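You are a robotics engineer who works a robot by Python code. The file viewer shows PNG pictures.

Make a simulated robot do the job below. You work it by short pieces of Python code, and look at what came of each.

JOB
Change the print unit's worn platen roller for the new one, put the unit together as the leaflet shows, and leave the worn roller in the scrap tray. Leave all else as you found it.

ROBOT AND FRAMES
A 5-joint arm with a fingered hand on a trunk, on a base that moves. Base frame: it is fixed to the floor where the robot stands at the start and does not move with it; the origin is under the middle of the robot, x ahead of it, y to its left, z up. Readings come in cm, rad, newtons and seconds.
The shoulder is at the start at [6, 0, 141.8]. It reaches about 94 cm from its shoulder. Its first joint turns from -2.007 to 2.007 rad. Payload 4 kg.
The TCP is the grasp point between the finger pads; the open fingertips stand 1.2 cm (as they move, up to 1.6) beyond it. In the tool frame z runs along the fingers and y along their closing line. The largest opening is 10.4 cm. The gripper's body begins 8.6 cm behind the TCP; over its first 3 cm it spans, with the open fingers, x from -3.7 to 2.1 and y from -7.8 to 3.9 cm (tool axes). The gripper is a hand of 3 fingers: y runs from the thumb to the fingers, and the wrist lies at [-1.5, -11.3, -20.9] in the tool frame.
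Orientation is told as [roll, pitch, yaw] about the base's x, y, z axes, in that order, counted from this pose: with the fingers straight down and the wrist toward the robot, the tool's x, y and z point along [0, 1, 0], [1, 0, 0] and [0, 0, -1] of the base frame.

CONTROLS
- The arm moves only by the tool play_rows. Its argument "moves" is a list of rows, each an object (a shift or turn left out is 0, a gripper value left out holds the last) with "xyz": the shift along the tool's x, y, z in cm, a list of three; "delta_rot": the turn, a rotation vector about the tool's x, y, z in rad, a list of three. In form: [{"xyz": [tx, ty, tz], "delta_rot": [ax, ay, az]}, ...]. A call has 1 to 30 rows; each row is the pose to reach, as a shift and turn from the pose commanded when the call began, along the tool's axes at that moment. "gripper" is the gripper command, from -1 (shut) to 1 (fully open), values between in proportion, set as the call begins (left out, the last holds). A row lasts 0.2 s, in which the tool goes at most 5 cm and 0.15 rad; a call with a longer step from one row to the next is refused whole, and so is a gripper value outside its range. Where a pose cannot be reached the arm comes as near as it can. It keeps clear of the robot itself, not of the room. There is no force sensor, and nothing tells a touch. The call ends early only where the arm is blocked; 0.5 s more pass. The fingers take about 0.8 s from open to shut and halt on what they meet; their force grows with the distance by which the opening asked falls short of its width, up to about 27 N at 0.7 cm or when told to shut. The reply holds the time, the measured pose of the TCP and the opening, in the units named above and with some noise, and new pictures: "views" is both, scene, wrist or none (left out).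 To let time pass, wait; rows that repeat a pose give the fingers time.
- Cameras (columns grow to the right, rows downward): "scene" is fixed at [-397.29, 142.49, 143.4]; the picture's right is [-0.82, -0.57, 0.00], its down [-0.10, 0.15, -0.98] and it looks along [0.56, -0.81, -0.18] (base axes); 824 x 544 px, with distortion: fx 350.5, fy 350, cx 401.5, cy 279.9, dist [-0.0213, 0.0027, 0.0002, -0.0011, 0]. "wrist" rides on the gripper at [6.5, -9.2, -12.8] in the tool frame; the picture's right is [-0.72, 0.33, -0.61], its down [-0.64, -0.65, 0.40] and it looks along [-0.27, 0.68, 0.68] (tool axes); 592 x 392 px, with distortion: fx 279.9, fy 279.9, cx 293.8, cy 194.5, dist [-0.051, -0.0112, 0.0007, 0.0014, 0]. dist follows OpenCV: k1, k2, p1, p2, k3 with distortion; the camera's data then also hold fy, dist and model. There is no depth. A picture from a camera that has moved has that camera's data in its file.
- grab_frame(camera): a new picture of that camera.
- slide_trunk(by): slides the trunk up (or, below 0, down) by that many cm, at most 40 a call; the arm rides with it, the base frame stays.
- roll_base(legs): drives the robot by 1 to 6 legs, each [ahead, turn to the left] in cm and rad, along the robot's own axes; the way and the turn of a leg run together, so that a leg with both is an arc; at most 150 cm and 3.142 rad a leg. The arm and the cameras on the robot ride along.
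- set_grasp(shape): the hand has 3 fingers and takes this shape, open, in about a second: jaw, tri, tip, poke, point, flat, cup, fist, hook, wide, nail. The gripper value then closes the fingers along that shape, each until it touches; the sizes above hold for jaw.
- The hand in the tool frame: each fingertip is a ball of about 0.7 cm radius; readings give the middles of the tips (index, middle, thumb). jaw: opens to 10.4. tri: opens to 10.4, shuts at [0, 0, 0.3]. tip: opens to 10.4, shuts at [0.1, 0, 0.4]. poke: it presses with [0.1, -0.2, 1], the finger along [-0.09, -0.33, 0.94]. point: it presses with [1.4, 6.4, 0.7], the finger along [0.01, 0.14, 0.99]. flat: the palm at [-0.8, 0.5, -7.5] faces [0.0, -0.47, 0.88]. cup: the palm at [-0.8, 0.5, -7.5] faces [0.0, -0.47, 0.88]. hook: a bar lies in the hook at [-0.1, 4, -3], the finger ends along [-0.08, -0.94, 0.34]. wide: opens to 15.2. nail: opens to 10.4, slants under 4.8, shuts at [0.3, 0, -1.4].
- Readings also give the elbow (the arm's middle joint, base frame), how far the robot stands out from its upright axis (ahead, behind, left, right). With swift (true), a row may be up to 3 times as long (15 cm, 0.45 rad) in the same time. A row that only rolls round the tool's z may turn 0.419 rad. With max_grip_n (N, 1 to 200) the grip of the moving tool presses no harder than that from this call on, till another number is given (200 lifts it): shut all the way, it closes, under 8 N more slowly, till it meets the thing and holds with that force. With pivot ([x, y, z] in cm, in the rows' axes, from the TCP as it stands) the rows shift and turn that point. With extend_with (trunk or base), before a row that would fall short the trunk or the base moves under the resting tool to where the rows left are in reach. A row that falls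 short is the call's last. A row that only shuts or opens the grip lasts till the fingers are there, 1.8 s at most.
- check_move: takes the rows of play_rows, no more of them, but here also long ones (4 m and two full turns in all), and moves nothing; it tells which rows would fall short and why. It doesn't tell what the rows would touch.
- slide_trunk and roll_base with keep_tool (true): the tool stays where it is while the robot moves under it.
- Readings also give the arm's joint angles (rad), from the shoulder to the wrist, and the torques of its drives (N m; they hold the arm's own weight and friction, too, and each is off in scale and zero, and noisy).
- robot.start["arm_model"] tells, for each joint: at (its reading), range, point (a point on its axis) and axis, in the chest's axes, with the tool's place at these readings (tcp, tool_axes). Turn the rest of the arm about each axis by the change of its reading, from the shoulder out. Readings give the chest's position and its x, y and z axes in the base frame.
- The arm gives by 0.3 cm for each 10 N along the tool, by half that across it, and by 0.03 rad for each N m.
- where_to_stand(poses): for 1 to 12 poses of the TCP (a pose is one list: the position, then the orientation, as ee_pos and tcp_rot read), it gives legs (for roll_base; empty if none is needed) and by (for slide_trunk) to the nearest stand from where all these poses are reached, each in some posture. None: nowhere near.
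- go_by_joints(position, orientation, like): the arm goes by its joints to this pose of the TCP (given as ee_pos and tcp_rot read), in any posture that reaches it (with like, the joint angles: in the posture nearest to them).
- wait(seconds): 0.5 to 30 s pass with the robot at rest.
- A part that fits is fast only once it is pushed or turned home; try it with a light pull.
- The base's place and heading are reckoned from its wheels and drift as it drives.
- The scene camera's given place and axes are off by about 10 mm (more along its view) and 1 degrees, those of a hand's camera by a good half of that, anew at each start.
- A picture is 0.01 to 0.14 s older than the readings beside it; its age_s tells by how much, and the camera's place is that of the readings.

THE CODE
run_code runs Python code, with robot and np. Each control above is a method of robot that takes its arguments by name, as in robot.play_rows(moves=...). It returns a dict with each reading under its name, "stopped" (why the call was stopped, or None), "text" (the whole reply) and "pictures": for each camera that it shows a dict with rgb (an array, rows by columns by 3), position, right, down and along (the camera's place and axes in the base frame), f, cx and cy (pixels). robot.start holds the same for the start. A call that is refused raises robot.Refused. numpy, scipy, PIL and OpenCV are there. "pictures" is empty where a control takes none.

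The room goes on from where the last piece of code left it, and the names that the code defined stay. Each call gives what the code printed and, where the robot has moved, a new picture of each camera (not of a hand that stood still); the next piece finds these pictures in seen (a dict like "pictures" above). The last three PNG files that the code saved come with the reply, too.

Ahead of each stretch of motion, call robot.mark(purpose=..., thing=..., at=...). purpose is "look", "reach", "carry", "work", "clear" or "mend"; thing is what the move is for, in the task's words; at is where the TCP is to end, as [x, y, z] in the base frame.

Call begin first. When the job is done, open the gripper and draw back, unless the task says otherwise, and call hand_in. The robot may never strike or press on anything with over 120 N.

Request:
begin()

```text
The code runs in /workdir/runs/start0.
time: 0.0
ee_pos: [31.03, -13.74, 95.6]
tcp_rot: [0.054, -0.493, -0.611]
grip_width: 10.36
shape: jaw
fingertips: [[0.65, 5.71, 0.32], [-1.2, 5.94, 0.37], [-0.01, -5.89, 0.21]]
joint angles: [0.564, 1.684, 0.0, 2.328, 0.0, -2.011, 0.052]
joint torques: [0.41, -10.97, -0.52, 5.46, -0.18, -1.06, 0.14]
elbow: [34.15, -17.54, 134.07]
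trunk travel left (down, up): [-93.1, 5.9]
robot x, y, heading: [-0.04, 0.06, 0.003]
stands out: [42.6, 28.6, 32.6, 32.6]
chest position: [-0.0, -0.03, 141.66]
chest axes: [[1.0, 0.0, 0.0], [0.0, 1.0, 0.0], [0.0, 0.0, 1.0]]
at 0 s; pictures: scene, wrist
```

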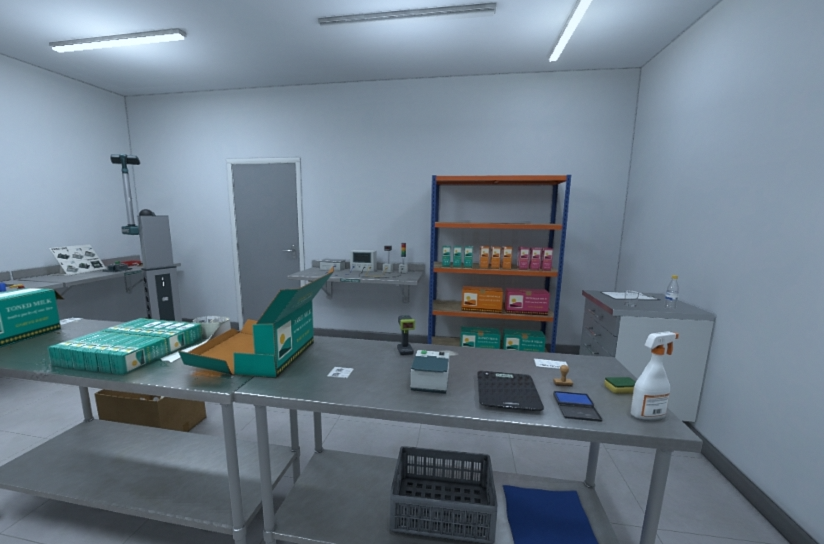

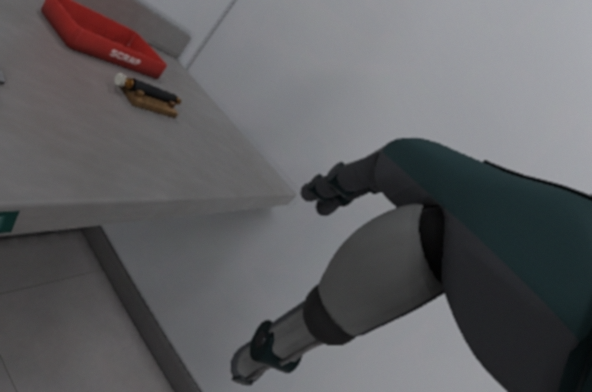

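```python
import json, numpy as np
from PIL import Image
s=robot.start
for k,v in s.items():
    if k=='pictures':
        for c,p in v.items():
            print(c,{kk:(vv if kk!='rgb' else vv.shape) for kk,vv in p.items()})
    else: print(k,v)
im=Image.fromarray(s['pictures']['scene']['rgb'])
im.crop((0,140,220,340)).resize((1320,1200),Image.LANCZOS).save('a.png')
Image.fromarray(s['pictures']['wrist']['rgb']).resize((1184,784),Image.LANCZOS).save('b.png')
print([m for m in dir(robot) if not m.startswith('_')])
```

```text
stopped None
text time: 0.0
ee_pos: [31.03, -13.74, 95.6]
tcp_rot: [0.054, -0.493, -0.611]
grip_width: 10.36
shape: jaw
fingertips: [[0.65, 5.71, 0.32], [-1.2, 5.94, 0.37], [-0.01, -5.89, 0.21]]
joint angles: [0.564, 1.684, 0.0, 2.328, 0.0, -2.011, 0.052]
joint torques: [0.41, -10.97, -0.52, 5.46, -0.18, -1.06, 0.14]
elbow: [34.15, -17.54, 134.07]
trunk travel left (down, up): [-93.1, 5.9]
robot x, y, heading: [-0.04, 0.06, 0.003]
stands out: [42.6, 28.6, 32.6, 32.6]
chest position: [-0.0, -0.03, 141.66]
chest axes: [[1.0, 0.0, 0.0], [0.0, 1.0, 0.0], [0.0, 0.0, 1.0]]
time 0.0
ee_pos [31.03, -13.74, 95.6]
tcp_rot [0.054, -0.493, -0.611]
grip_width 10.36
shape jaw
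fingertips [[0.65, 5.71, 0.32], [-1.2, 5.94, 0.37], [-0.01, -5.89, 0.21]]
joint angles [0.564, 1.684, 0.0, 2.328, 0.0, -2.011, 0.052]
joint torques [0.41, -10.97, -0.52, 5.46, -0.18, -1.06, 0.14]
elbow [34.15, -17.54, 134.07]
trunk travel left (down, up) [-93.1, 5.9]
robot x, y, heading [-0.04, 0.06, 0.003]
stands out [42.6, 28.6, 32.6, 32.6]
chest position [-0.0, -0.03, 141.66]
chest axes [[1.0, 0.0, 0.0], [0.0, 1.0, 0.0], [0.0, 0.0, 1.0]]
scene {'position': array([-397.29,  142.49,  143.4 ]), 'right': array([-0.82  , -0.5723,  0.    ]), 'down': array([-0.1019,  0.146 , -0.984 ]), 'along': array([ 0.5632, -0.8069, -0.1781]), 'f': 350.5, 'cx': 401.5, 'cy': 279.9, 'fy': 350.0, 'dist': array([-0.0213,  0.0027,  0.0002, -0.0011,  0.    ]), 'model': 'radial', 'age_s': 0.083, 'rgb': (544, 824, 3)}
wrist {'position': array([ 22.44,  -0.85, 102.74]), 'right': array([-0.4182, -0.6249,  0.6593]), 'down': array([-0.6569, -0.2934, -0.6946]), 'along': array([ 0.6274, -0.7236, -0.2878]), 'f': 279.9, 'cx': 293.8, 'cy': 194.5, 'fy': 279.9, 'dist': array([-0.051 , -0.0112,  0.0007,  0.0014,  0.    ]), 'model': 'radial', 'age_s': 0.095, 'rgb': (392, 592, 3)}
arm_model {'at': [0.56392, 1.68494, 0.0, 2.32809, 0.0, -2.0101, 0.05288], 'range': [[-1.95477, 1.95477], [-0.31416, 2.70526], [0.0, 0.0], [0.03491, 2.56563], [0.0, 0.0], [-2.00713, 2.00713], [-3.00197, 3.00197]], 'point': [[6.0, 0.0, -9.99], [6.0, 0.0, 0.01], [14.55, -5.41, -1.15], [34.13, -17.8, -7.57], [28.83, -14.44, -17.73], [13.23, -4.58, -33.26], [18.61, -7.97, -36.19]], 'axis': [[0.0, 0.0, -1.0], [0.5345, 0.8452, 0.0], [0.0, 0.0, 0.0], [0.5345, 0.8452, 0.0], [0.0, 0.0, 0.0], [0.5345, 0.8452, 0.0], [0.7675, -0.4854, -0.4188]], 'slides': [False, False, False, False, False, False, False], 'tcp': [30.99, -13.8, -46.24], 'tool_axes':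 [[0.5524, 0.8322, 0.0479], [0.7216, -0.5062, 0.4722], [0.4172, -0.2263, -0.8802]]}
['Refused', 'start']
at 0 s; pictures: a.png, b.png
```

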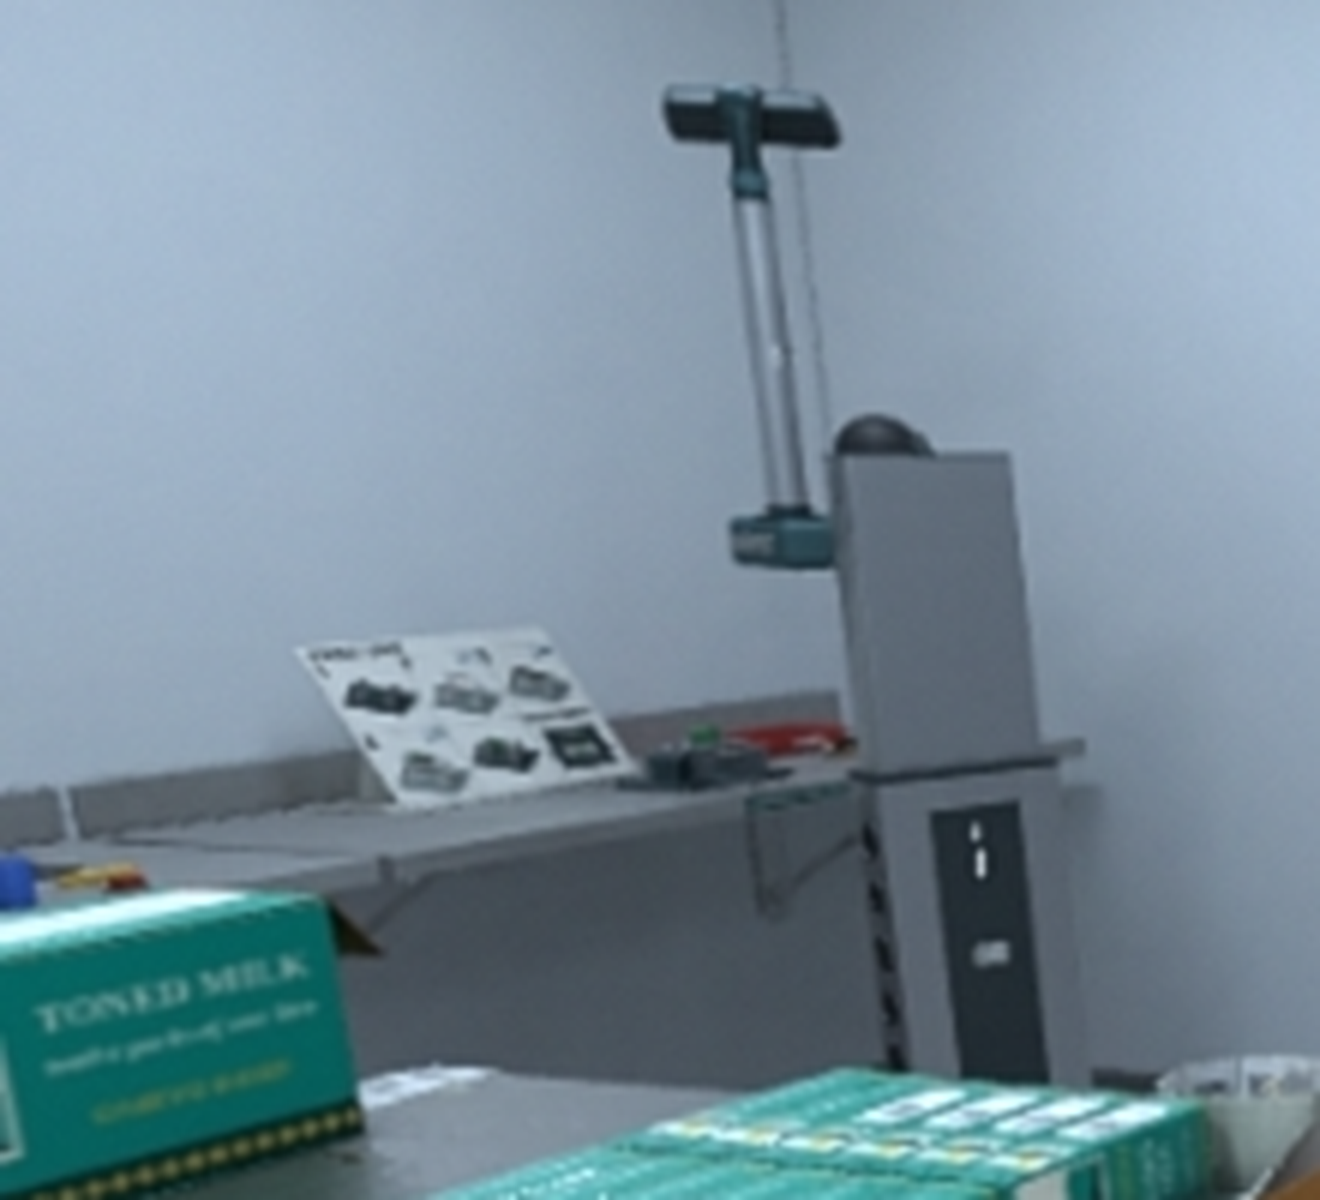

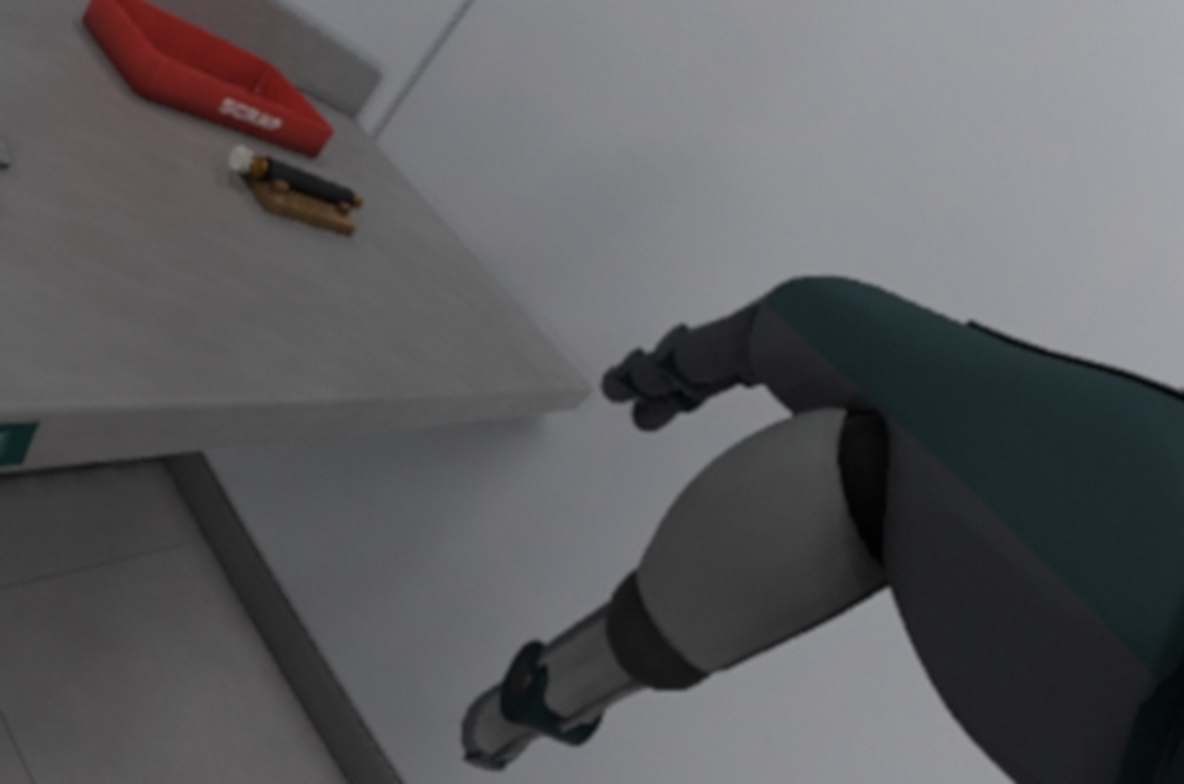

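```python
import cv2
from scipy.spatial.transform import Rotation as Rot
from scipy.optimize import least_squares
np.set_printoptions(precision=3,suppress=True,linewidth=150)
def K(p): return np.array([[p['f'],0,p['cx']],[0,p.get('fy',p['f']),p['cy']],[0,0,1.]])
def camR(p):
    R=np.array([p['right'],p['down'],p['along']],float).T
    U,_,Vt=np.linalg.svd(R); return U@Vt
def proj(p,X):
    X=np.atleast_2d(np.array(X,float)); Xc=(X-np.array(p['position']))@camR(p)
    uv,_=cv2.projectPoints(Xc,np.zeros(3),np.zeros(3),K(p),np.array(p['dist'],float))
    return uv.reshape(-1,2)
def ray(p,u,v):
    n=cv2.undistortPointsIter(np.array([[[u,v]]],float),K(p),np.array(p['dist'],float),None,None,(3,50,1e-9)).ravel()
    d=camR(p)@np.array([n[0],n[1],1]); return d/np.linalg.norm(d)
def onz(p,u,v,z):
    d=ray(p,u,v); o=np.array(p['position']); return o+d*(z-o[2])/d[2]
def tri(obs):
    A=np.zeros((3,3));b=np.zeros(3)
    for p,u,v in obs:
        d=ray(p,u,v);M=np.eye(3)-np.outer(d,d);A+=M;b+=M@np.array(p['position'])
    X=np.linalg.solve(A,b)
    return X,[np.round(proj(p,X)[0]-[u,v],1) for p,u,v in obs]
S0=s['pictures']['scene'];W0=s['pictures']['wrist']
print(proj(S0,[[0,0,0],[0,0,141],[6,0,141.8],[31,-13.7,95.6],[34,-17,134]]))
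# bench right front corner, back corner, tray
print(tri([(S0,1085/6,140+742/6),(W0,295,195)]))
print(tri([(S0,838/6,140+692/6),(W0,190,37)]))
print(tri([(S0,790/6,140+738/6),(W0,105,40)]))
for z in (86,88,90,92):
    print(z,onz(W0,295,195,z),onz(W0,0,208,z),onz(W0,178,59,z),onz(W0,150,100,z),onz(W0,3,80,z))
    print('  S',[onz(S0,u/6,140+v/6,z) for u,v in [(400,808),(645,775),(700,785),(385,858),(1085,742)]])
```

```text
[[168.268 355.979]
 [151.247 219.687]
 [148.667 218.853]
 [159.106 261.993]
 [157.094 226.036]]
(array([ 61.631, -47.238,  86.209]), [array([-0.5,  1.3]), array([ 6.4, -3.4])])
(array([104.763, -21.78 ,  95.385]), [array([1.4, 1.8]), array([  1. , -10.8])])
(array([75.076, -3.722, 90.567]), [array([1.8, 1.5]), array([ -2.8, -17.1])])
86 [ 58.965 -43.359  86.   ] [39.026 -1.085 86.   ] [107.477 -24.288  86.   ] [ 68.036 -13.264  86.   ] [54.586  2.454 86.   ]
  S [array([81.669, 52.872, 86.   ]), array([94.196, 15.535, 86.   ]), array([70.233, 13.946, 86.   ]), array([21.748, 66.686, 86.   ]), array([ 75.406, -53.657,  86.   ])]
88 [ 54.601 -38.28   88.   ] [37.044 -1.057 88.   ] [ 97.317 -21.488  88.   ] [ 62.588 -11.781  88.   ] [50.745  2.06  88.   ]
  S [array([64.98 , 55.994, 88.   ]), array([77.071, 19.959, 88.   ]), array([53.943, 18.425, 88.   ]), array([ 7.147, 69.327, 88.   ]), array([ 58.936, -46.823,  88.   ])]
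90 [ 50.237 -33.201  90.   ] [35.063 -1.029 90.   ] [ 87.157 -18.688  90.   ] [ 57.141 -10.298  90.   ] [46.905  1.665 90.   ]
  S [array([48.292, 59.117, 90.   ]), array([59.947, 24.382, 90.   ]), array([37.653, 22.904, 90.   ]), array([-7.453, 71.968, 90.   ]), array([ 42.466, -39.988,  90.   ])]
92 [ 45.873 -28.123  92.   ] [33.081 -1.001 92.   ] [ 76.998 -15.888  92.   ] [51.693 -8.814 92.   ] [43.064  1.27  92.   ]
  S [array([31.603, 62.239, 92.   ]), array([42.822, 28.806, 92.   ]), array([21.363, 27.383, 92.   ]), array([-22.054,  74.609,  92.   ]), array([ 25.995, -33.154,  92.   ])]
at 0 s; pictures: none, as the robot has not moved
```

```python
AM=s['arm_model']; JI=[0,1,3,5,6]
R0=np.array([[0,1,0],[1,0,0],[0,0,-1.]]).T
def rpy2R(r): return Rot.from_euler('xyz',r).as_matrix()@R0
def R2rpy(R): return Rot.from_matrix(R@R0.T).as_euler('xyz')
def T_(p,R):
    T=np.eye(4);T[:3,:3]=R;T[:3,3]=p;return T
def orth(R):
    U,_,Vt=np.linalg.svd(R); return U@Vt
Tt0=T_(AM['tcp'],orth(np.array(AM['tool_axes']).T))
q_at=np.array(AM['at'])[JI]; AX=[np.array(AM['axis'][i])/np.linalg.norm(AM['axis'][i]) for i in JI]; PT=[np.array(AM['point'][i]) for i in JI]
QR=np.array(AM['range'])[JI]
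def fk_chest(q,all=False):
    T=np.eye(4);pts=[]
    for i in range(5):
        pts.append((T@np.r_[PT[i],1])[:3])
        R=Rot.from_rotvec(AX[i]*(q[i]-q_at[i])).as_matrix()
        T=T@T_(PT[i]-R@PT[i],R)
    return (T@Tt0,pts) if all else T@Tt0
ST={}
def upd(r):
    ST['r']=r
    ST['T']=T_(r['ee_pos'],rpy2R(r['tcp_rot']))
    ST['q']=np.array(r['joint angles'])[JI]
    h=r['robot x, y, heading'][2]
    ST['chest']=T_(r['chest position'],Rot.from_euler('z',h).as_matrix())
    return r
upd(s); ST['cmd']=ST['T'].copy()
def fk(q,chest=None): return (ST['chest'] if chest is None else chest)@fk_chest(q)
print(fk(ST['q']),ST['T'])
def rel(Ta,Tb):
    D=np.linalg.inv(Ta)@Tb
    return D[:3,3],Rot.from_matrix(D[:3,:3]).as_rotvec()
def ik(T,q0=None,w=20,chest=None):
    q0=ST['q'] if q0 is None else q0
    def f(q):
        F=fk(q,chest); return np.r_[F[:3,3]-T[:3,3],w*Rot.from_matrix(F[:3,:3]@T[:3,:3].T).as_rotvec()*0.1]
    r=least_squares(f,np.clip(q0,QR[:,0]+1e-4,QR[:,1]-1e-4),bounds=(QR[:,0],QR[:,1]),xtol=1e-10,ftol=1e-12)
    return r.x
# pose from position, hand pitch (0 = fingers down, + = fingers tilt away from robot) and roll joint
def pose5(p,tilt=0,roll=0,chest=None,q0=None):
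    q0=ST['q'] if q0 is None else q0
    def f(q):
        F=fk(q,chest); return np.r_[F[:3,3]-np.array(p),20*(q[1]+q[2]+q[3]-(SUM0-tilt)),20*(q[4]-roll)]
    r=least_squares(f,np.clip(q0,QR[:,0]+1e-4,QR[:,1]-1e-4),bounds=(QR[:,0],QR[:,1]),xtol=1e-12,ftol=1e-12)
    if np.abs(r.fun).max()>0.02: print('pose5 short',r.fun)
    return fk(r.x,chest),r.x
qq=ST['q'].copy();qq[4]=0
F=fk_chest(qq);print(F, R2rpy(F[:3,:3]))
SUM0=qq[1]+qq[2]+qq[3]-R2rpy(F[:3,:3])[1]
print(SUM0)
T,q=pose5([50,20,112],0.15,0);print(T,q,R2rpy(T[:3,:3]))
W=s['pictures']['wrist']
TC=np.linalg.inv(ST['T'])@T_(W['position'],camR(W));print(TC)
def camat(T):
    C=T@TC
    return dict(position=C[:3,3],right=C[:3,0],down=C[:3,1],along=C[:3,2],f=279.9,fy=279.9,cx=293.8,cy=194.5,dist=W['dist'])
for P,t in (([50,20,112],0.15),([46,26,112],0.2),([45,30,110],0.25),([50,32,108],0.25)):
    T,q=pose5(P,t,0)
    print(P,q,proj(camat(T),[[65,56,88],[77,20,88],[80,62,110],[90,26,110],[56,16,90],[60,-12,90],[76,-5,90]]).round().tolist())
```

```text
[[  0.55    0.723   0.419  31.078]
 [  0.834  -0.503  -0.226 -13.772]
 [  0.047   0.474  -0.879  95.463]
 [  0.      0.      0.      1.   ]] [[  0.552   0.722   0.418  31.03 ]
 [  0.833  -0.505  -0.227 -13.74 ]
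 [  0.048   0.473  -0.88   95.6  ]
 [  0.      0.      0.      1.   ]]
[[  0.535   0.744   0.401  30.91 ]
 [  0.845  -0.47   -0.254 -13.97 ]
 [ -0.      0.475  -0.88  -46.272]
 [  0.      0.      0.      1.   ]] [-0.    -0.495 -0.564]
2.4958690378178314
[[ -0.385   0.912   0.138  50.   ]
 [  0.923   0.381   0.058  20.   ]
 [ -0.      0.149  -0.989 112.   ]
 [  0.      0.      0.      1.   ]] [-0.393  0.693  2.287 -0.634  0.   ] [-0.    -0.15   0.396]
[[ -0.72   -0.64   -0.27    6.33 ]
 [  0.326  -0.654   0.682  -9.333]
 [ -0.613   0.403   0.68  -12.796]
 [  0.      0.      0.      1.   ]]
[50, 20, 112] [-0.393  0.693  2.287 -0.634  0.   ] [[117.0, 81.0], [279.0, 232.0], [229.0, -38.0], [373.0, 126.0], [218.0, 320.0], [357.0, 464.0], [363.0, 343.0]]
[46, 26, 112] [-0.542  0.705  2.328 -0.737  0.   ] [[178.0, 128.0], [313.0, 278.0], [286.0, 33.0], [408.0, 182.0], [260.0, 364.0], [384.0, 520.0], [392.0, 399.0]]
[45, 30, 110] [-0.622  0.801  2.275 -0.831 -0.   ] [[203.0, 153.0], [334.0, 311.0], [312.0, 65.0], [433.0, 214.0], [287.0, 407.0], [403.0, 542.0], [418.0, 445.0]]
[50, 32, 108] [-0.598  0.899  2.083 -0.736  0.   ] [[186.0, 152.0], [335.0, 326.0], [307.0, 50.0], [443.0, 217.0], [283.0, 451.0], [385.0, 484.0], [428.0, 471.0]]
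at 0 s; pictures: none, as the robot has not moved
```

```python
PICS=[]
def par(q,chest=None):
    F=fk(q,chest); return np.r_[F[:3,3],SUM0-(q[1]+q[2]+q[3]),q[4]]
def curpar():
    q=ik(ST['cmd']); p=par(q); p[:3]=ST['cmd'][:3,3]; return p
def path(wps,step=3.5,astep=0.11,smooth=True):
    # wps: list of [x,y,z,tilt,roll]; straight pieces, corners rounded a little when smooth
    P=[curpar()]+[np.array(w,float) for w in wps]
    dense=[P[0]]
    for a,b in zip(P[:-1],P[1:]):
        for t in np.linspace(0,1,21)[1:]: dense.append(a+(b-a)*t)
    dense=np.array(dense)
    if smooth and len(P)>2:
        for _ in range(12): dense[1:-1]=0.25*dense[:-2]+0.5*dense[1:-1]+0.25*dense[2:]
    q=ST['q'];Ts=[]
    for d in dense:
        T,q=pose5(d[:3],d[3],d[4],q0=q);Ts.append(T)
    c=[0]
    for a,b in zip(Ts[:-1],Ts[1:]):
        t,r=rel(a,b);c.append(c[-1]+max(np.linalg.norm(t)/step,np.linalg.norm(r)/astep,1e-9))
    c=np.array(c);n=max(1,int(np.ceil(c[-1])))
    out=[];q=ST['q']
    for u in np.linspace(0,c[-1],n+1)[1:]:
        d=np.array([np.interp(u,c,dense[:,k]) for k in range(5)])
        T,q=pose5(d[:3],d[3],d[4],q0=q);out.append(T)
    return out
def rows_of(Ts,grip=None):
    rows=[]
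    for i,T in enumerate(Ts):
        t,r=rel(ST['cmd'],T);row={'xyz':[float(x) for x in t],'delta_rot':[float(x) for x in r]}
        rows.append(row)
    return rows
def brief(r):
    print('t',r['time'],'pos',r['ee_pos'],'rot',r['tcp_rot'],'w',r['grip_width'],'q',r['joint angles'],'tau',r['joint torques'],'stopped',r['stopped'])
def play(Ts,**kw):
    rows=rows_of(Ts)
    r=robot.play_rows(moves=rows,**kw);upd(r);ST['cmd']=Ts[-1].copy();brief(r)
    if r['stopped']: print(r['text'])
    t,a=rel(ST['cmd'],ST['T']);print('err base',ST['T'][:3,3]-ST['cmd'][:3,3],'rot',a)
    return r
def snap(n=1,cam='wrist'):
    acc=[]
    for i in range(n):
        r=robot.grab_frame(camera=cam);p=r['pictures'][cam];acc.append(p)
    p=dict(acc[-1]);p['rgb']=np.mean([a['rgb'].astype(float) for a in acc],0)
    for k in ('position','right','down','along'): p[k]=np.mean([a[k] for a in acc],0)
    PICS.append(p);print('pic',len(PICS)-1,p['position']);return p
def show(p,name='a.png',box=None,sc=2,gamma=1.0,rot=0,pts=None,grid=False):
    im=np.clip(255*(np.clip(p['rgb'],0,255)/255.)**gamma,0,255).astype(np.uint8)
    if box is None: box=(0,0,im.shape[1],im.shape[0])
    I=Image.fromarray(im).crop(box);I=I.resize((int(I.width*sc),int(I.height*sc)),Image.BICUBIC)
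    from PIL import ImageDraw
    d=ImageDraw.Draw(I)
    if grid:
        for u in range((box[0]//grid+1)*grid,box[2],grid):
            x=(u+0.5-box[0])*sc;d.line([x,0,x,8],fill='yellow');d.text((x+2,8),str(u),fill='yellow')
        for v in range((box[1]//grid+1)*grid,box[3],grid):
            y=(v+0.5-box[1])*sc;d.line([0,y,8,y],fill='yellow');d.text((10,y-5),str(v),fill='yellow')
    if pts is not None:
        for u,v in pts:
            x=(u+0.5-box[0])*sc;y=(v+0.5-box[1])*sc;d.ellipse([x-2,y-2,x+2,y+2],fill='red')
    if rot: I=I.rotate(rot,expand=True,resample=Image.BICUBIC)
    I.save(name)
Ts=path([[36,-4,106,0.35,0.03],[48,22,112,0.15,0]])
print(len(Ts));print(robot.check_move(moves=rows_of(Ts))['text'])
robot.mark(purpose='look',thing='leaflet and print unit',at=[48,22,112])
r=play(Ts)
p=snap(4);show(p,sc=2.5,gamma=0.8)
```

```text
pose5 short [ 0.072 -0.019 -0.175 -0.109  0.009]
pose5 short [ 0.224 -0.054 -0.527 -0.326  0.026]
pose5 short [ 0.382 -0.085 -0.872 -0.535  0.043]
pose5 short [ 0.547 -0.111 -1.208 -0.733  0.059]
pose5 short [ 0.719 -0.131 -1.53  -0.915  0.073]
pose5 short [ 0.898 -0.144 -1.831 -1.07   0.086]
pose5 short [ 1.084 -0.146 -2.101 -1.187  0.096]
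pose5 short [ 1.275 -0.135 -2.327 -1.248  0.102]
pose5 short [ 1.471 -0.107 -2.498 -1.238  0.103]
pose5 short [ 1.665 -0.062 -2.598 -1.14   0.097]
pose5 short [ 1.846  0.001 -2.613 -0.948  0.084]
pose5 short [ 1.987  0.077 -2.528 -0.672  0.066]
pose5 short [ 2.052  0.157 -2.337 -0.35   0.043]
pose5 short [ 2.008  0.228 -2.052 -0.047  0.021]
pose5 short [ 1.845  0.276 -1.707  0.179  0.003]
pose5 short [ 1.574  0.29  -1.334  0.303 -0.008]
pose5 short [ 1.219  0.266 -0.956  0.325 -0.012]
pose5 short [ 0.799  0.2   -0.585  0.259 -0.011]
pose5 short [ 0.328  0.092 -0.226  0.122 -0.006]
pose5 short [ 0.189 -0.047 -0.447 -0.277  0.022]
pose5 short [ 0.986 -0.146 -1.963 -1.13   0.091]
pose5 short [ 1.57  -0.085 -2.555 -1.196  0.1  ]
pose5 short [ 1.966  0.063 -2.55  -0.725  0.069]
pose5 short [ 2.011  0.226 -2.061 -0.054  0.021]
pose5 short [ 1.51   0.288 -1.259  0.315 -0.009]
pose5 short [ 0.525  0.141 -0.371  0.185 -0.009]
13
every row is in reach
fingertips at the last pose, as now bent (base frame): [[52.9, 25.0, 112.6], [53.8, 23.5, 112.5], [42.8, 19.4, 110.9]]
t 3.1 pos [48.08, 21.8, 111.65] rot [-0.004, -0.146, 0.45] w 10.36 q [-0.445, 0.696, 0.0, 2.311, 0.0, -0.658, -0.005] tau [0.03, -13.31, -1.23, -2.02, -0.14, -0.86, 0.16] stopped None
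err base [ 0.08 -0.2  -0.35] rot [ 0.004 -0.004  0.001]
pic 0 [ 35.19  22.97 123.15]
at 3 s; pictures: scene, wrist, a.png
```

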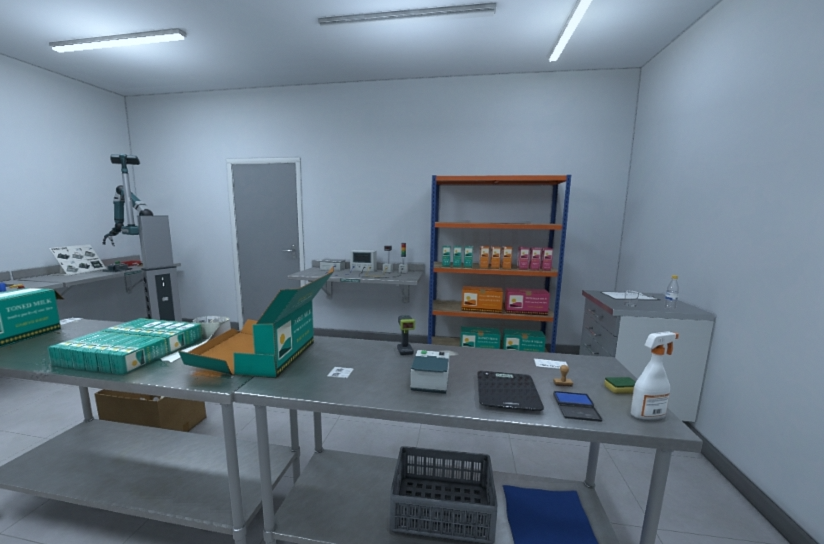

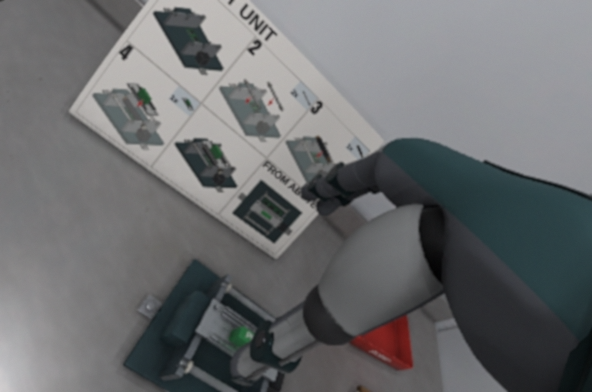

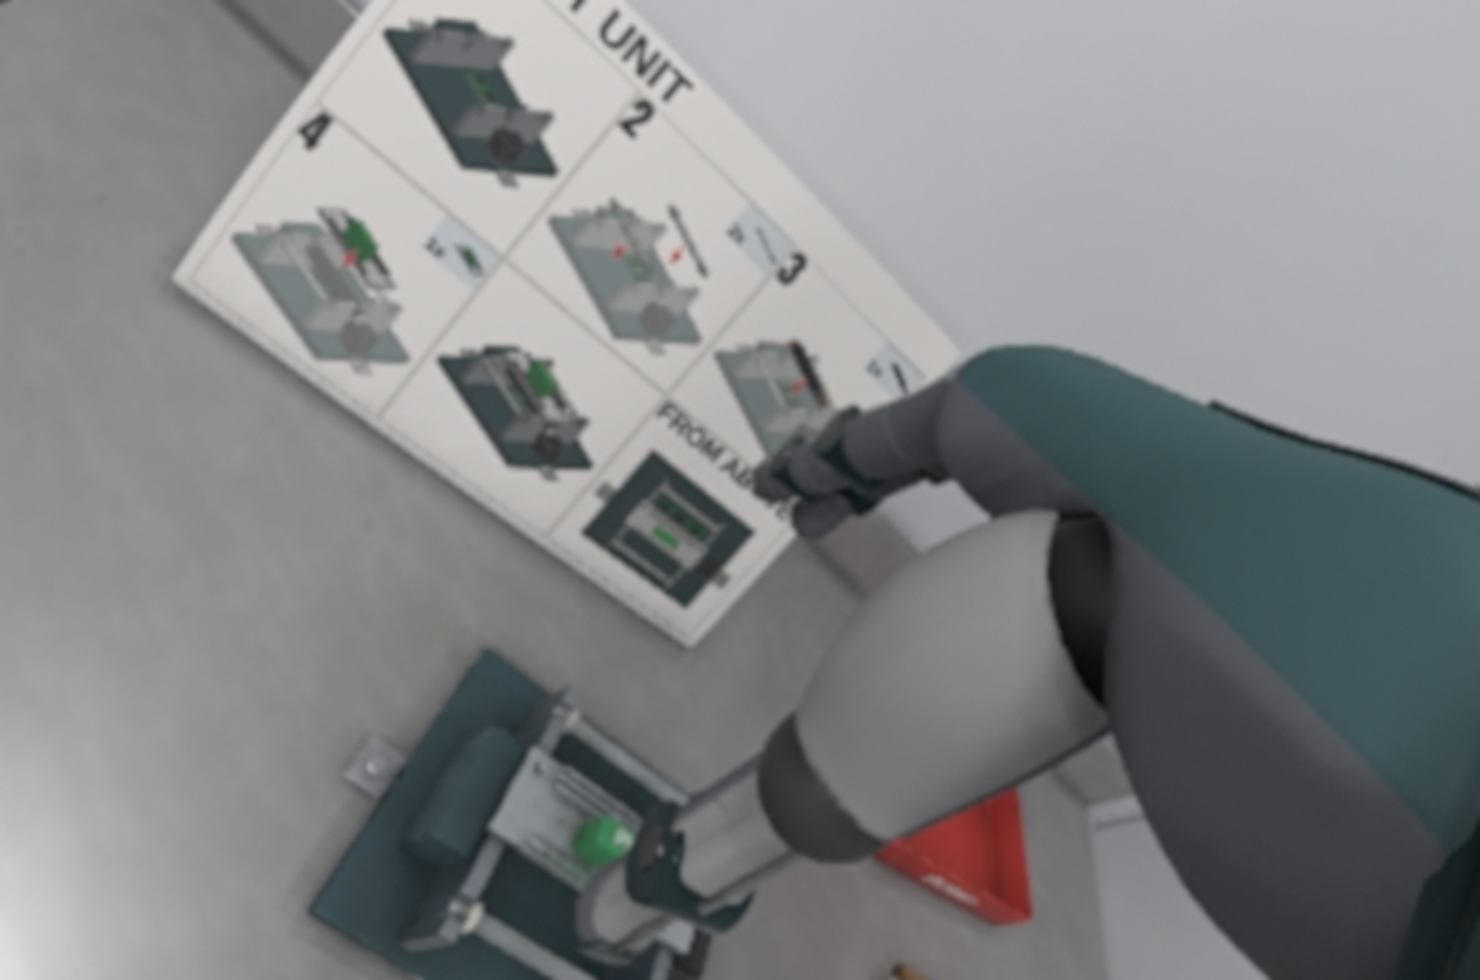

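```python
p=snap(16)
def rect(p,O,U,V,w,h,ppc=30,gamma=0.8):
    # image of plane O + a*U + b*V (a to right, b down)
    a,b=np.meshgrid(np.arange(int(w*ppc))/ppc,np.arange(int(h*ppc))/ppc)
    X=np.array(O)+a[...,None]*np.array(U)+b[...,None]*np.array(V)
    Xc=(X.reshape(-1,3)-p['position'])@camR(p)
    x=Xc[:,0]/Xc[:,2];y=Xc[:,1]/Xc[:,2];r2=x*x+y*y;k1,k2,p1,p2,k3=p['dist']
    f=1+k1*r2+k2*r2*r2
    u=p['f']*(x*f+2*p1*x*y+p2*(r2+2*x*x))+p['cx'];v=p['fy']*(y*f+p1*(r2+2*y*y)+2*p2*x*y)+p['cy']
    bad=(r2>2.2)|(Xc[:,2]<0);u[bad]=-10
    im=cv2.remap(p['rgb'].astype(np.float32),u.reshape(a.shape).astype(np.float32),v.reshape(a.shape).astype(np.float32),cv2.INTER_CUBIC)
    return np.clip(255*(np.clip(im,0,255)/255)**gamma,0,255).astype(np.uint8)
for z in (86,87,88,89):
    print(z,onz(p,69.5,111,z),onz(p,276,258.5,z),onz(p,125,365,z),onz(p,195,260,z))
A=onz(p,69.5,111,88);B=onz(p,276,258.5,88)
U=(B-A)/np.linalg.norm(B-A);N=np.cross([0,0,1],U);print(U,N,np.linalg.norm(B-A))
# find lean from left edge
d=ray(p,146,0);n=np.cross(d,A-p['position'])
V=np.cross(n,U);V=np.cross(n,U)
Vup=np.cross(n,U);Vup/=np.linalg.norm(Vup);Vup*=np.sign(Vup[2]);print(Vup)
im=rect(p,A-U+Vup*28,U,-Vup,38,29,40)
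Image.fromarray(im).save('a.png')
show(p,'b.png',(110,240,330,392),6,0.7)
```

```text
pic 1 [ 35.19  22.97 123.15]
86 [52.494 54.189 86.   ] [72.275 19.723 86.   ] [44.401 20.271 86.   ] [58.16  26.606 86.   ]
87 [52.028 53.349 87.   ] [71.277 19.81  87.   ] [44.154 20.344 87.   ] [57.542 26.508 87.   ]
88 [51.562 52.508 88.   ] [70.279 19.898 88.   ] [43.906 20.416 88.   ] [56.923 26.41  88.   ]
89 [51.097 51.668 89.   ] [69.281 19.985 89.   ] [43.658 20.489 89.   ] [56.305 26.312 89.   ]
[ 0.498 -0.867  0.   ] [ 0.867  0.498 -0.   ] 37.59996671942499
[0.4   0.23  0.887]
at 3 s; pictures: a.png, b.png
```

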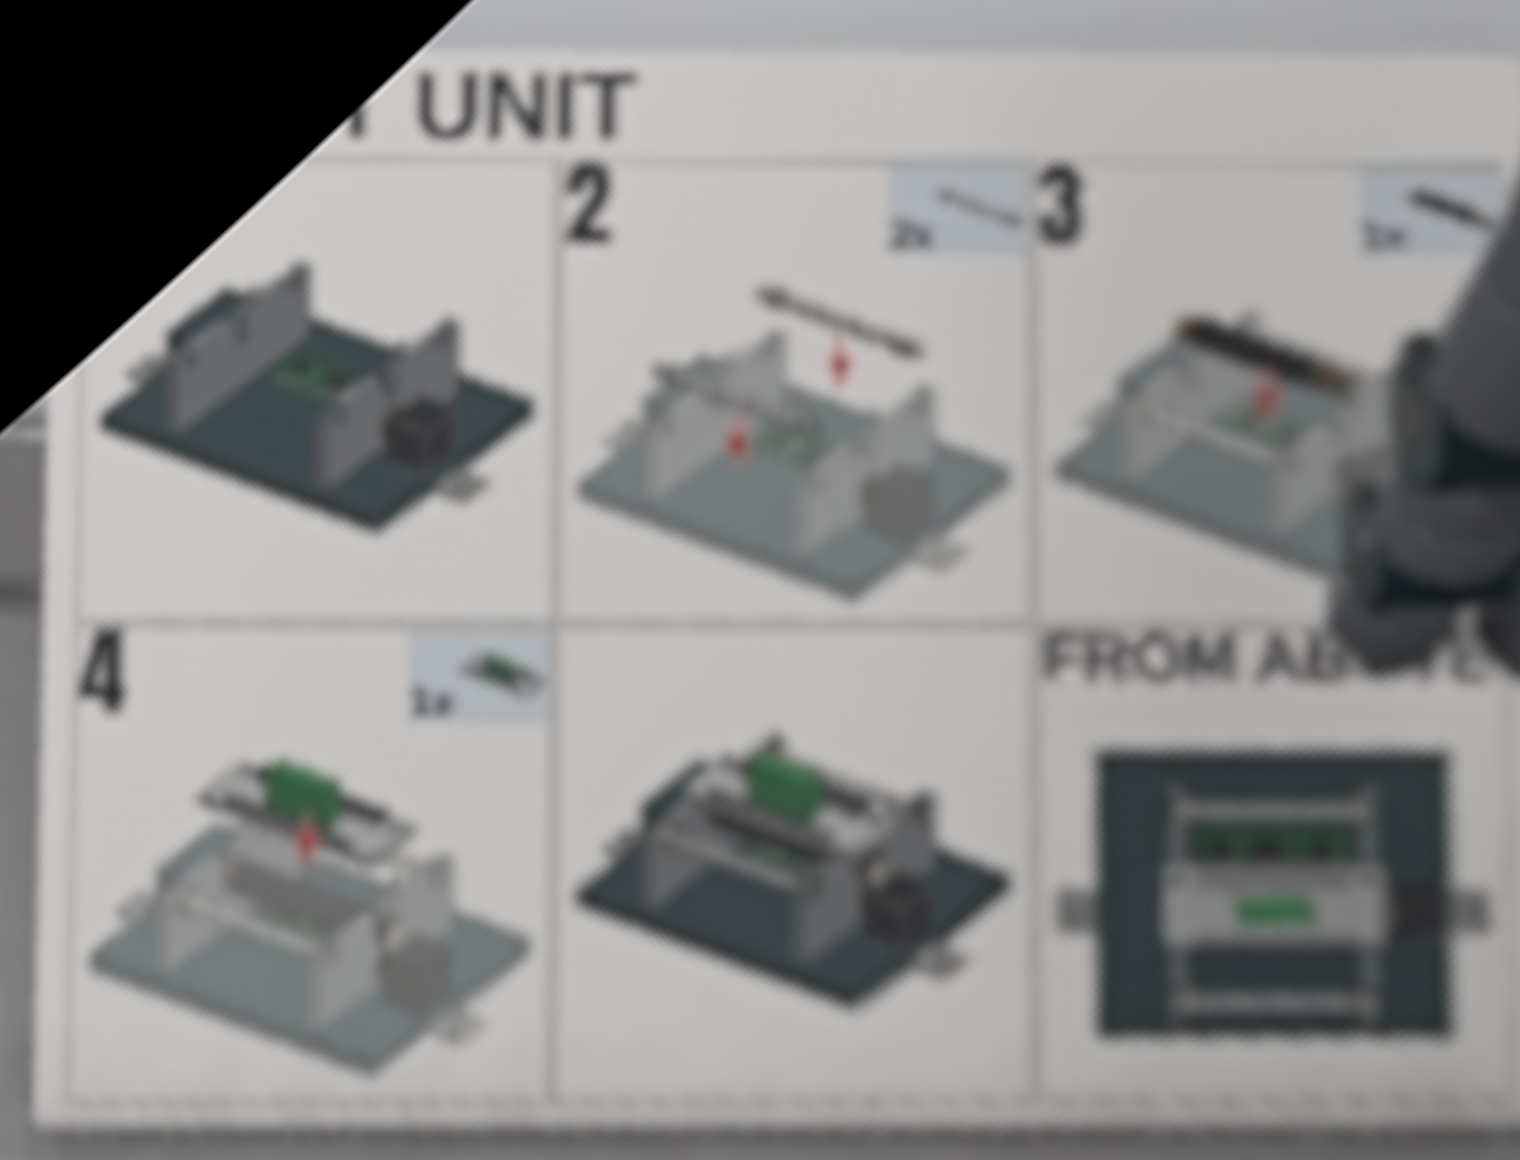

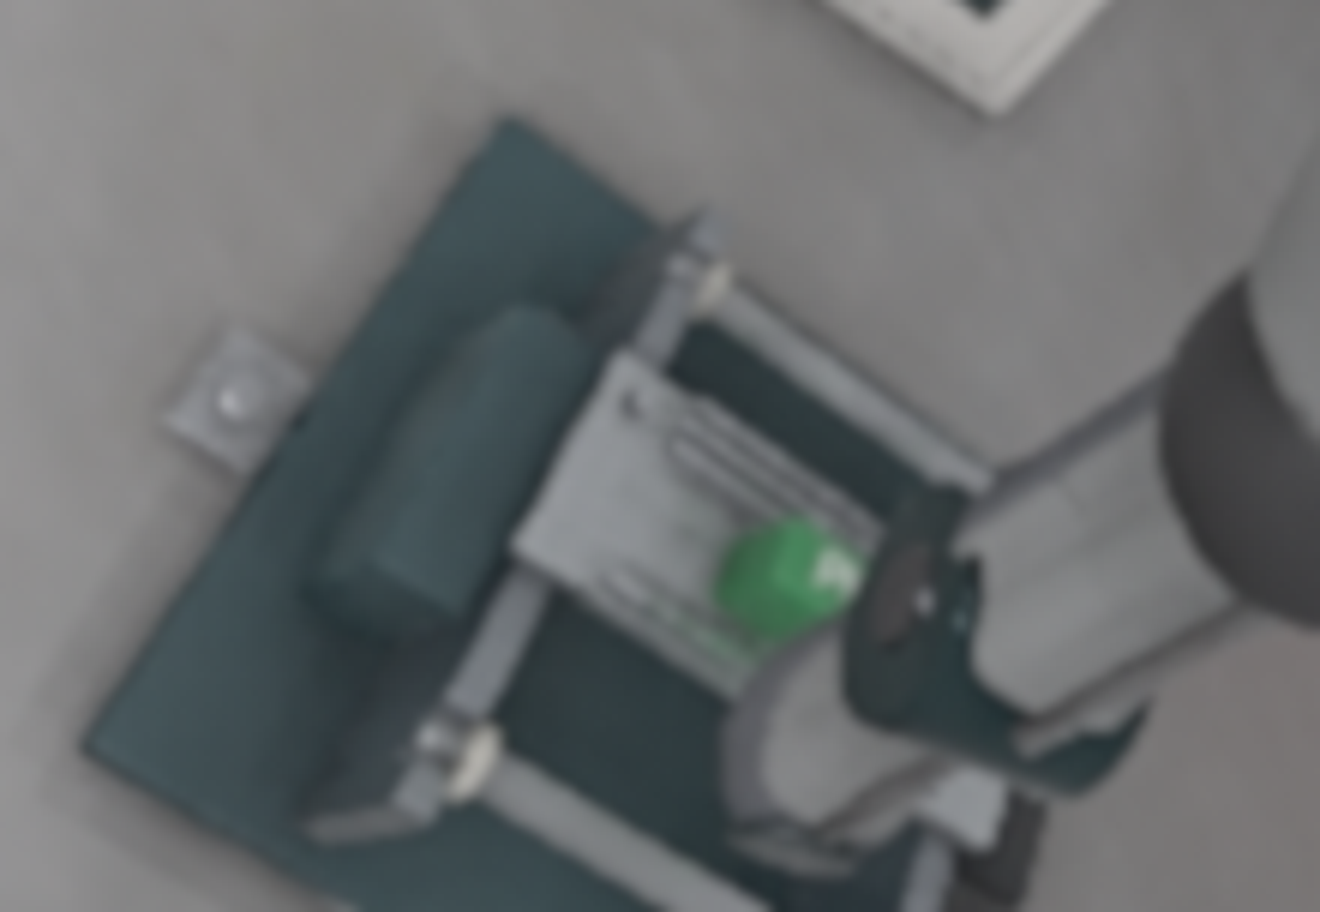

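```python
P1=PICS[1]
show(W0,'a.png',(0,0,220,140),7,0.7,grid=10)
show(P1,'b.png',(330,290,470,392),9,0.7,grid=10)
print(tri([(W0,125,57),(P1,380,356)]))
for z in (87,88,89,90,91):
    print(z,onz(W0,120,80,z),onz(W0,180,100,z))
```

```text
(array([82.762, -9.668, 85.684]), [array([-0.1,  0. ]), array([0.1, 0. ])])
87 [66.737 -8.208 87.   ] [ 72.605 -18.636  87.   ]
88 [63.922 -7.74  88.   ] [ 69.418 -17.506  88.   ]
89 [61.108 -7.273 89.   ] [ 66.231 -16.376  89.   ]
90 [58.294 -6.806 90.   ] [ 63.044 -15.246  90.   ]
91 [55.48  -6.338 91.   ] [ 59.857 -14.116  91.   ]
at 3 s; pictures: a.png, b.png
```

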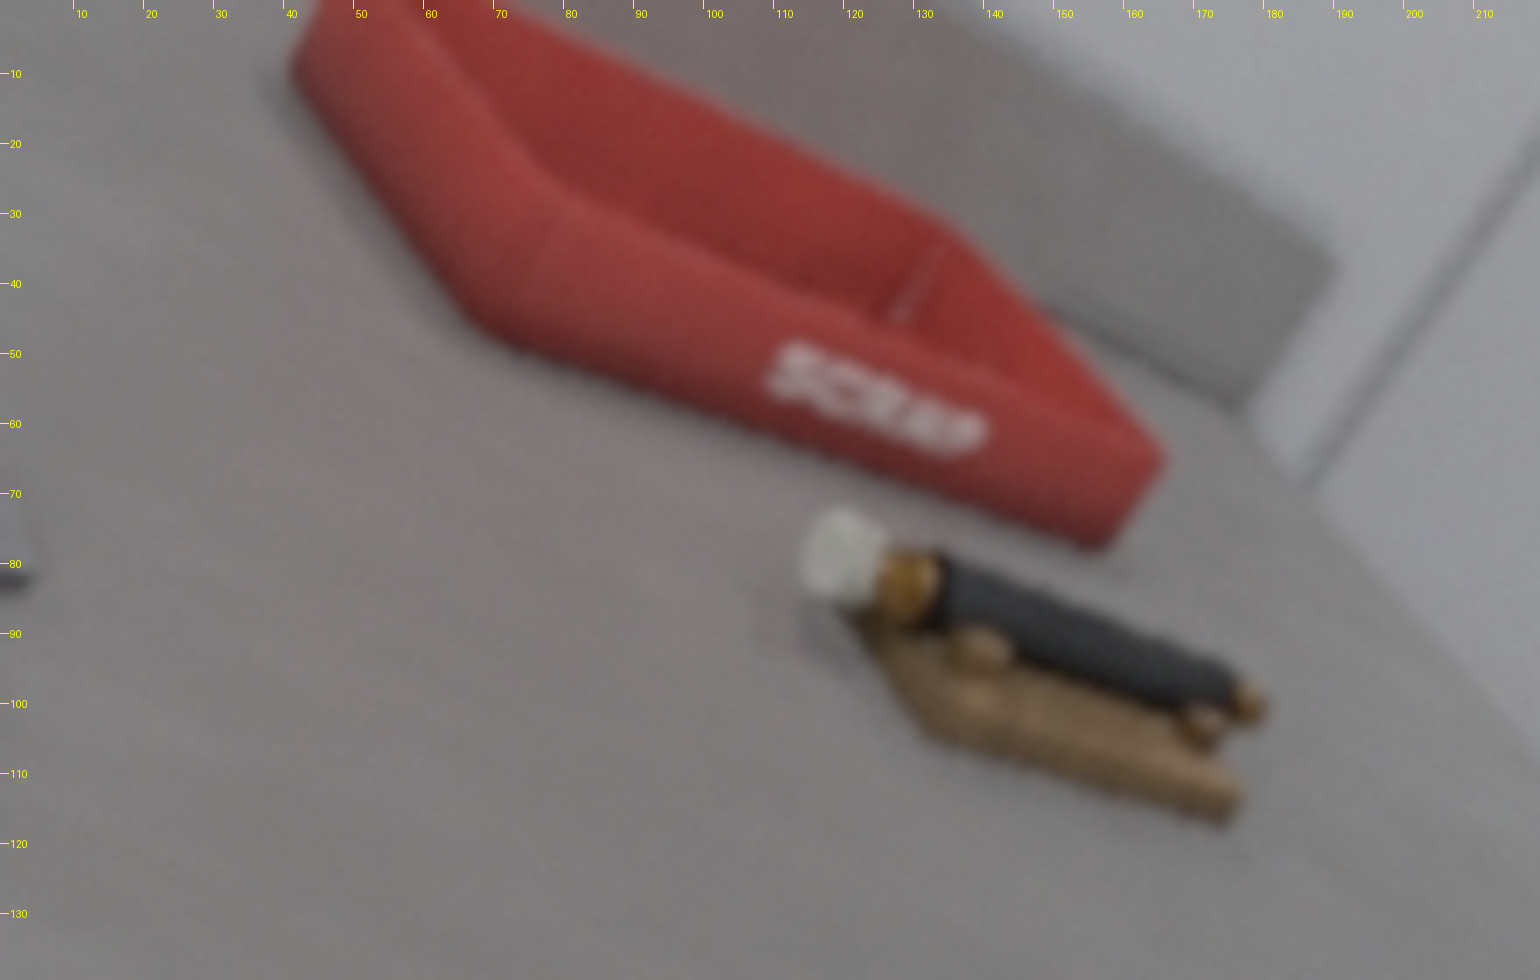

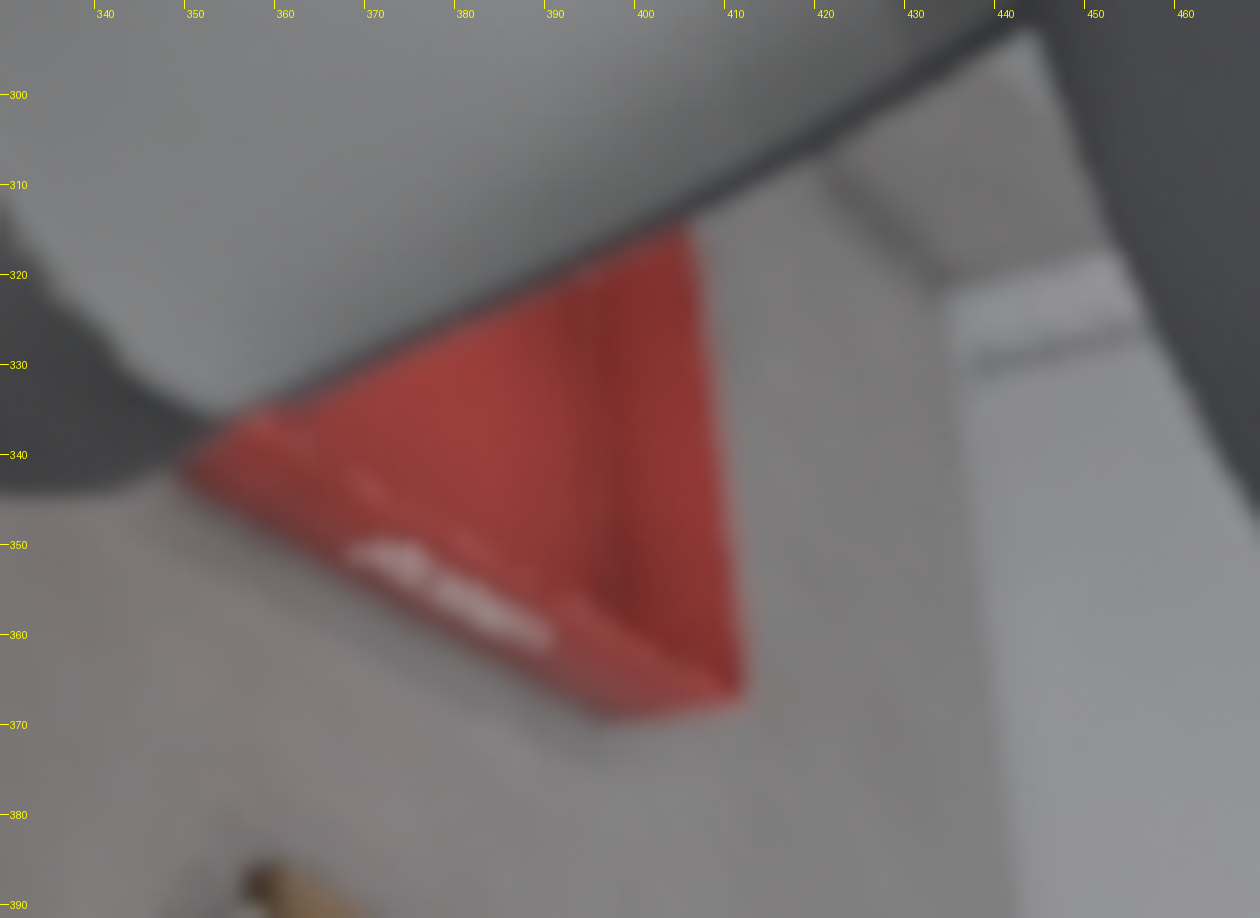

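```python
print(tri([(W0,156.5,78.5),(P1,397,370)]))
print(tri([(W0,166,65),(P1,412.5,367.5)]))
print(tri([(W0,177,58.5),(P1,434,322.5)]))
for z in (83,84,85):
    print(z,'tray',[onz(W0,u,v,z) for u,v in [(41,10),(70,48),(156.5,78.5)]])
    print(' stand',[onz(W0,u,v,z) for u,v in [(120,88),(132,105),(174.5,118)]])
    print(' roller',[onz(W0,u,v,z+3) for u,v in [(120,79),(179,100.5)]])
    print(' bench',[onz(W0,u,v,z) for u,v in [(0,208),(295,195),(177,58.5)]])
    print(' unit',[onz(P1,u,v,z+.5) for u,v in [(124,365),(195,259.5),(148.5,306.5)]],onz(W0,4,84,z))
    print(' leaflet',onz(P1,69.5,111,z),onz(P1,276,258.5,z))
    print(' knob',onz(P1,244,334,z+9))
```

```text
(array([ 87.75 , -17.339,  83.713]), [array([-0.5,  0.1]), array([0.4, 0.2])])
(array([ 88.183, -17.641,  87.283]), [array([-0.,  0.]), array([0., 0.])])
(array([117.656, -26.546,  83.691]), [array([-1.1,  0.2]), array([1.2, 0.4])])
83 tray [array([91.115,  5.099, 83.   ]), array([80.176, -1.709, 83.   ]), array([ 90.461, -18.09 ,  83.   ])]
 stand [array([ 74.496, -10.086,  83.   ]), array([ 70.203, -11.99 ,  83.   ]), array([ 73.858, -20.103,  83.   ])]
 roller [array([69.943, -8.674, 86.   ]), array([ 75.211, -19.461,  86.   ])]
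 bench [array([41.998, -1.127, 83.   ]), array([ 65.51 , -50.977,  83.   ]), array([122.47 , -28.088,  83.   ])]
 unit [array([44.935, 20.156, 83.5  ]), array([59.75 , 26.919, 83.5  ]), array([50.506, 24.425, 83.5  ])] [59.599  2.739 83.   ]
 leaflet [53.891 56.71  83.   ] [75.27  19.461 83.   ]
 knob [54.9   15.333 92.   ]
84 tray [array([87.636,  4.798, 84.   ]), array([77.251, -1.665, 84.   ]), array([ 87.015, -17.217,  84.   ])]
 stand [array([71.859, -9.618, 84.   ]), array([ 67.784, -11.426,  84.   ]), array([ 71.253, -19.128,  84.   ])]
 roller [array([67.105, -8.207, 87.   ]), array([ 72.059, -18.35 ,  87.   ])]
 bench [array([41.008, -1.113, 84.   ]), array([ 63.328, -48.437,  84.   ]), array([117.402, -26.708,  84.   ])]
 unit [array([44.689, 20.227, 84.5  ]), array([59.13 , 26.819, 84.5  ]), array([50.12 , 24.389, 84.5  ])] [57.717  2.557 84.   ]
 leaflet [53.425 55.87  84.   ] [74.272 19.548 84.   ]
 knob [54.267 15.579 93.   ]
85 tray [array([84.157,  4.497, 85.   ]), array([74.327, -1.622, 85.   ]), array([ 83.57 , -16.344,  85.   ])]
 stand [array([69.222, -9.15 , 85.   ]), array([ 65.364, -10.861,  85.   ]), array([ 68.648, -18.152,  85.   ])]
 roller [array([64.268, -7.739, 88.   ]), array([ 68.906, -17.238,  88.   ])]
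 bench [array([40.017, -1.099, 85.   ]), array([ 61.147, -45.898,  85.   ]), array([112.335, -25.328,  85.   ])]
 unit [array([44.443, 20.298, 85.5  ]), array([58.511, 26.72 , 85.5  ]), array([49.733, 24.352, 85.5  ])] [55.834  2.376 85.   ]
 leaflet [52.96  55.029 85.   ] [73.274 19.636 85.   ]
 knob [53.634 15.824 94.   ]
at 3 s; pictures: none, as the robot has not moved
```

```python
ang=np.radians(24.5);n_=np.array([np.cos(ang),np.sin(ang),0]);l_=np.array([-np.sin(ang),np.cos(ang),0])
def bl(X): X=np.array(X);return np.array([X@n_,X@l_,X[2]])
def fb(d,l,z): return d*n_+l*l_+np.array([0,0,z])
from PIL import ImageDraw
def top(p,z,d0,d1,l0,l1,name='a.png',ppc=40,gamma=0.7,g=1):
    im=rect(p,fb(d1,l1,z),-l_,-n_,l1-l0,d1-d0,ppc,gamma);I=Image.fromarray(im);D=ImageDraw.Draw(I)
    for d in range(int(np.ceil(d0)),int(d1)+1,g):
        y=(d1-d)*ppc;D.line([0,y,10,y],fill='yellow');D.text((12,y-5),str(d),fill='yellow')
        for l in range(int(np.ceil(l0)),int(l1)+1,g):
            x=(l1-l)*ppc;D.point([x,y],fill='red');D.point([x+1,y],fill='red');D.point([x,y+1],fill='red')
    for l in range(int(np.ceil(l0)),int(l1)+1,g):
        x=(l1-l)*ppc;D.line([x,0,x,10],fill='yellow');D.text((x-5,12),str(l),fill='yellow')
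    if name: I.save(name)
    return I
top(P1,90,44,68,-22,6,'a.png')
print(bl(onz(W0,4,84,83.7)),bl(onz(W0,2,76,84.0)))
print([bl(onz(P1,u,v,84.3)) for u,v in [(124,365),(195,259.5),(148.5,306.5)]])
```

```text
[ 54.117 -21.792  83.7  ] [ 55.136 -21.662  84.   ]
[array([49.092, -0.16 , 84.3  ]), array([65.049, -0.15 , 84.3  ]), array([55.794,  1.383, 84.3  ])]
at 3 s; pictures: a.png
```

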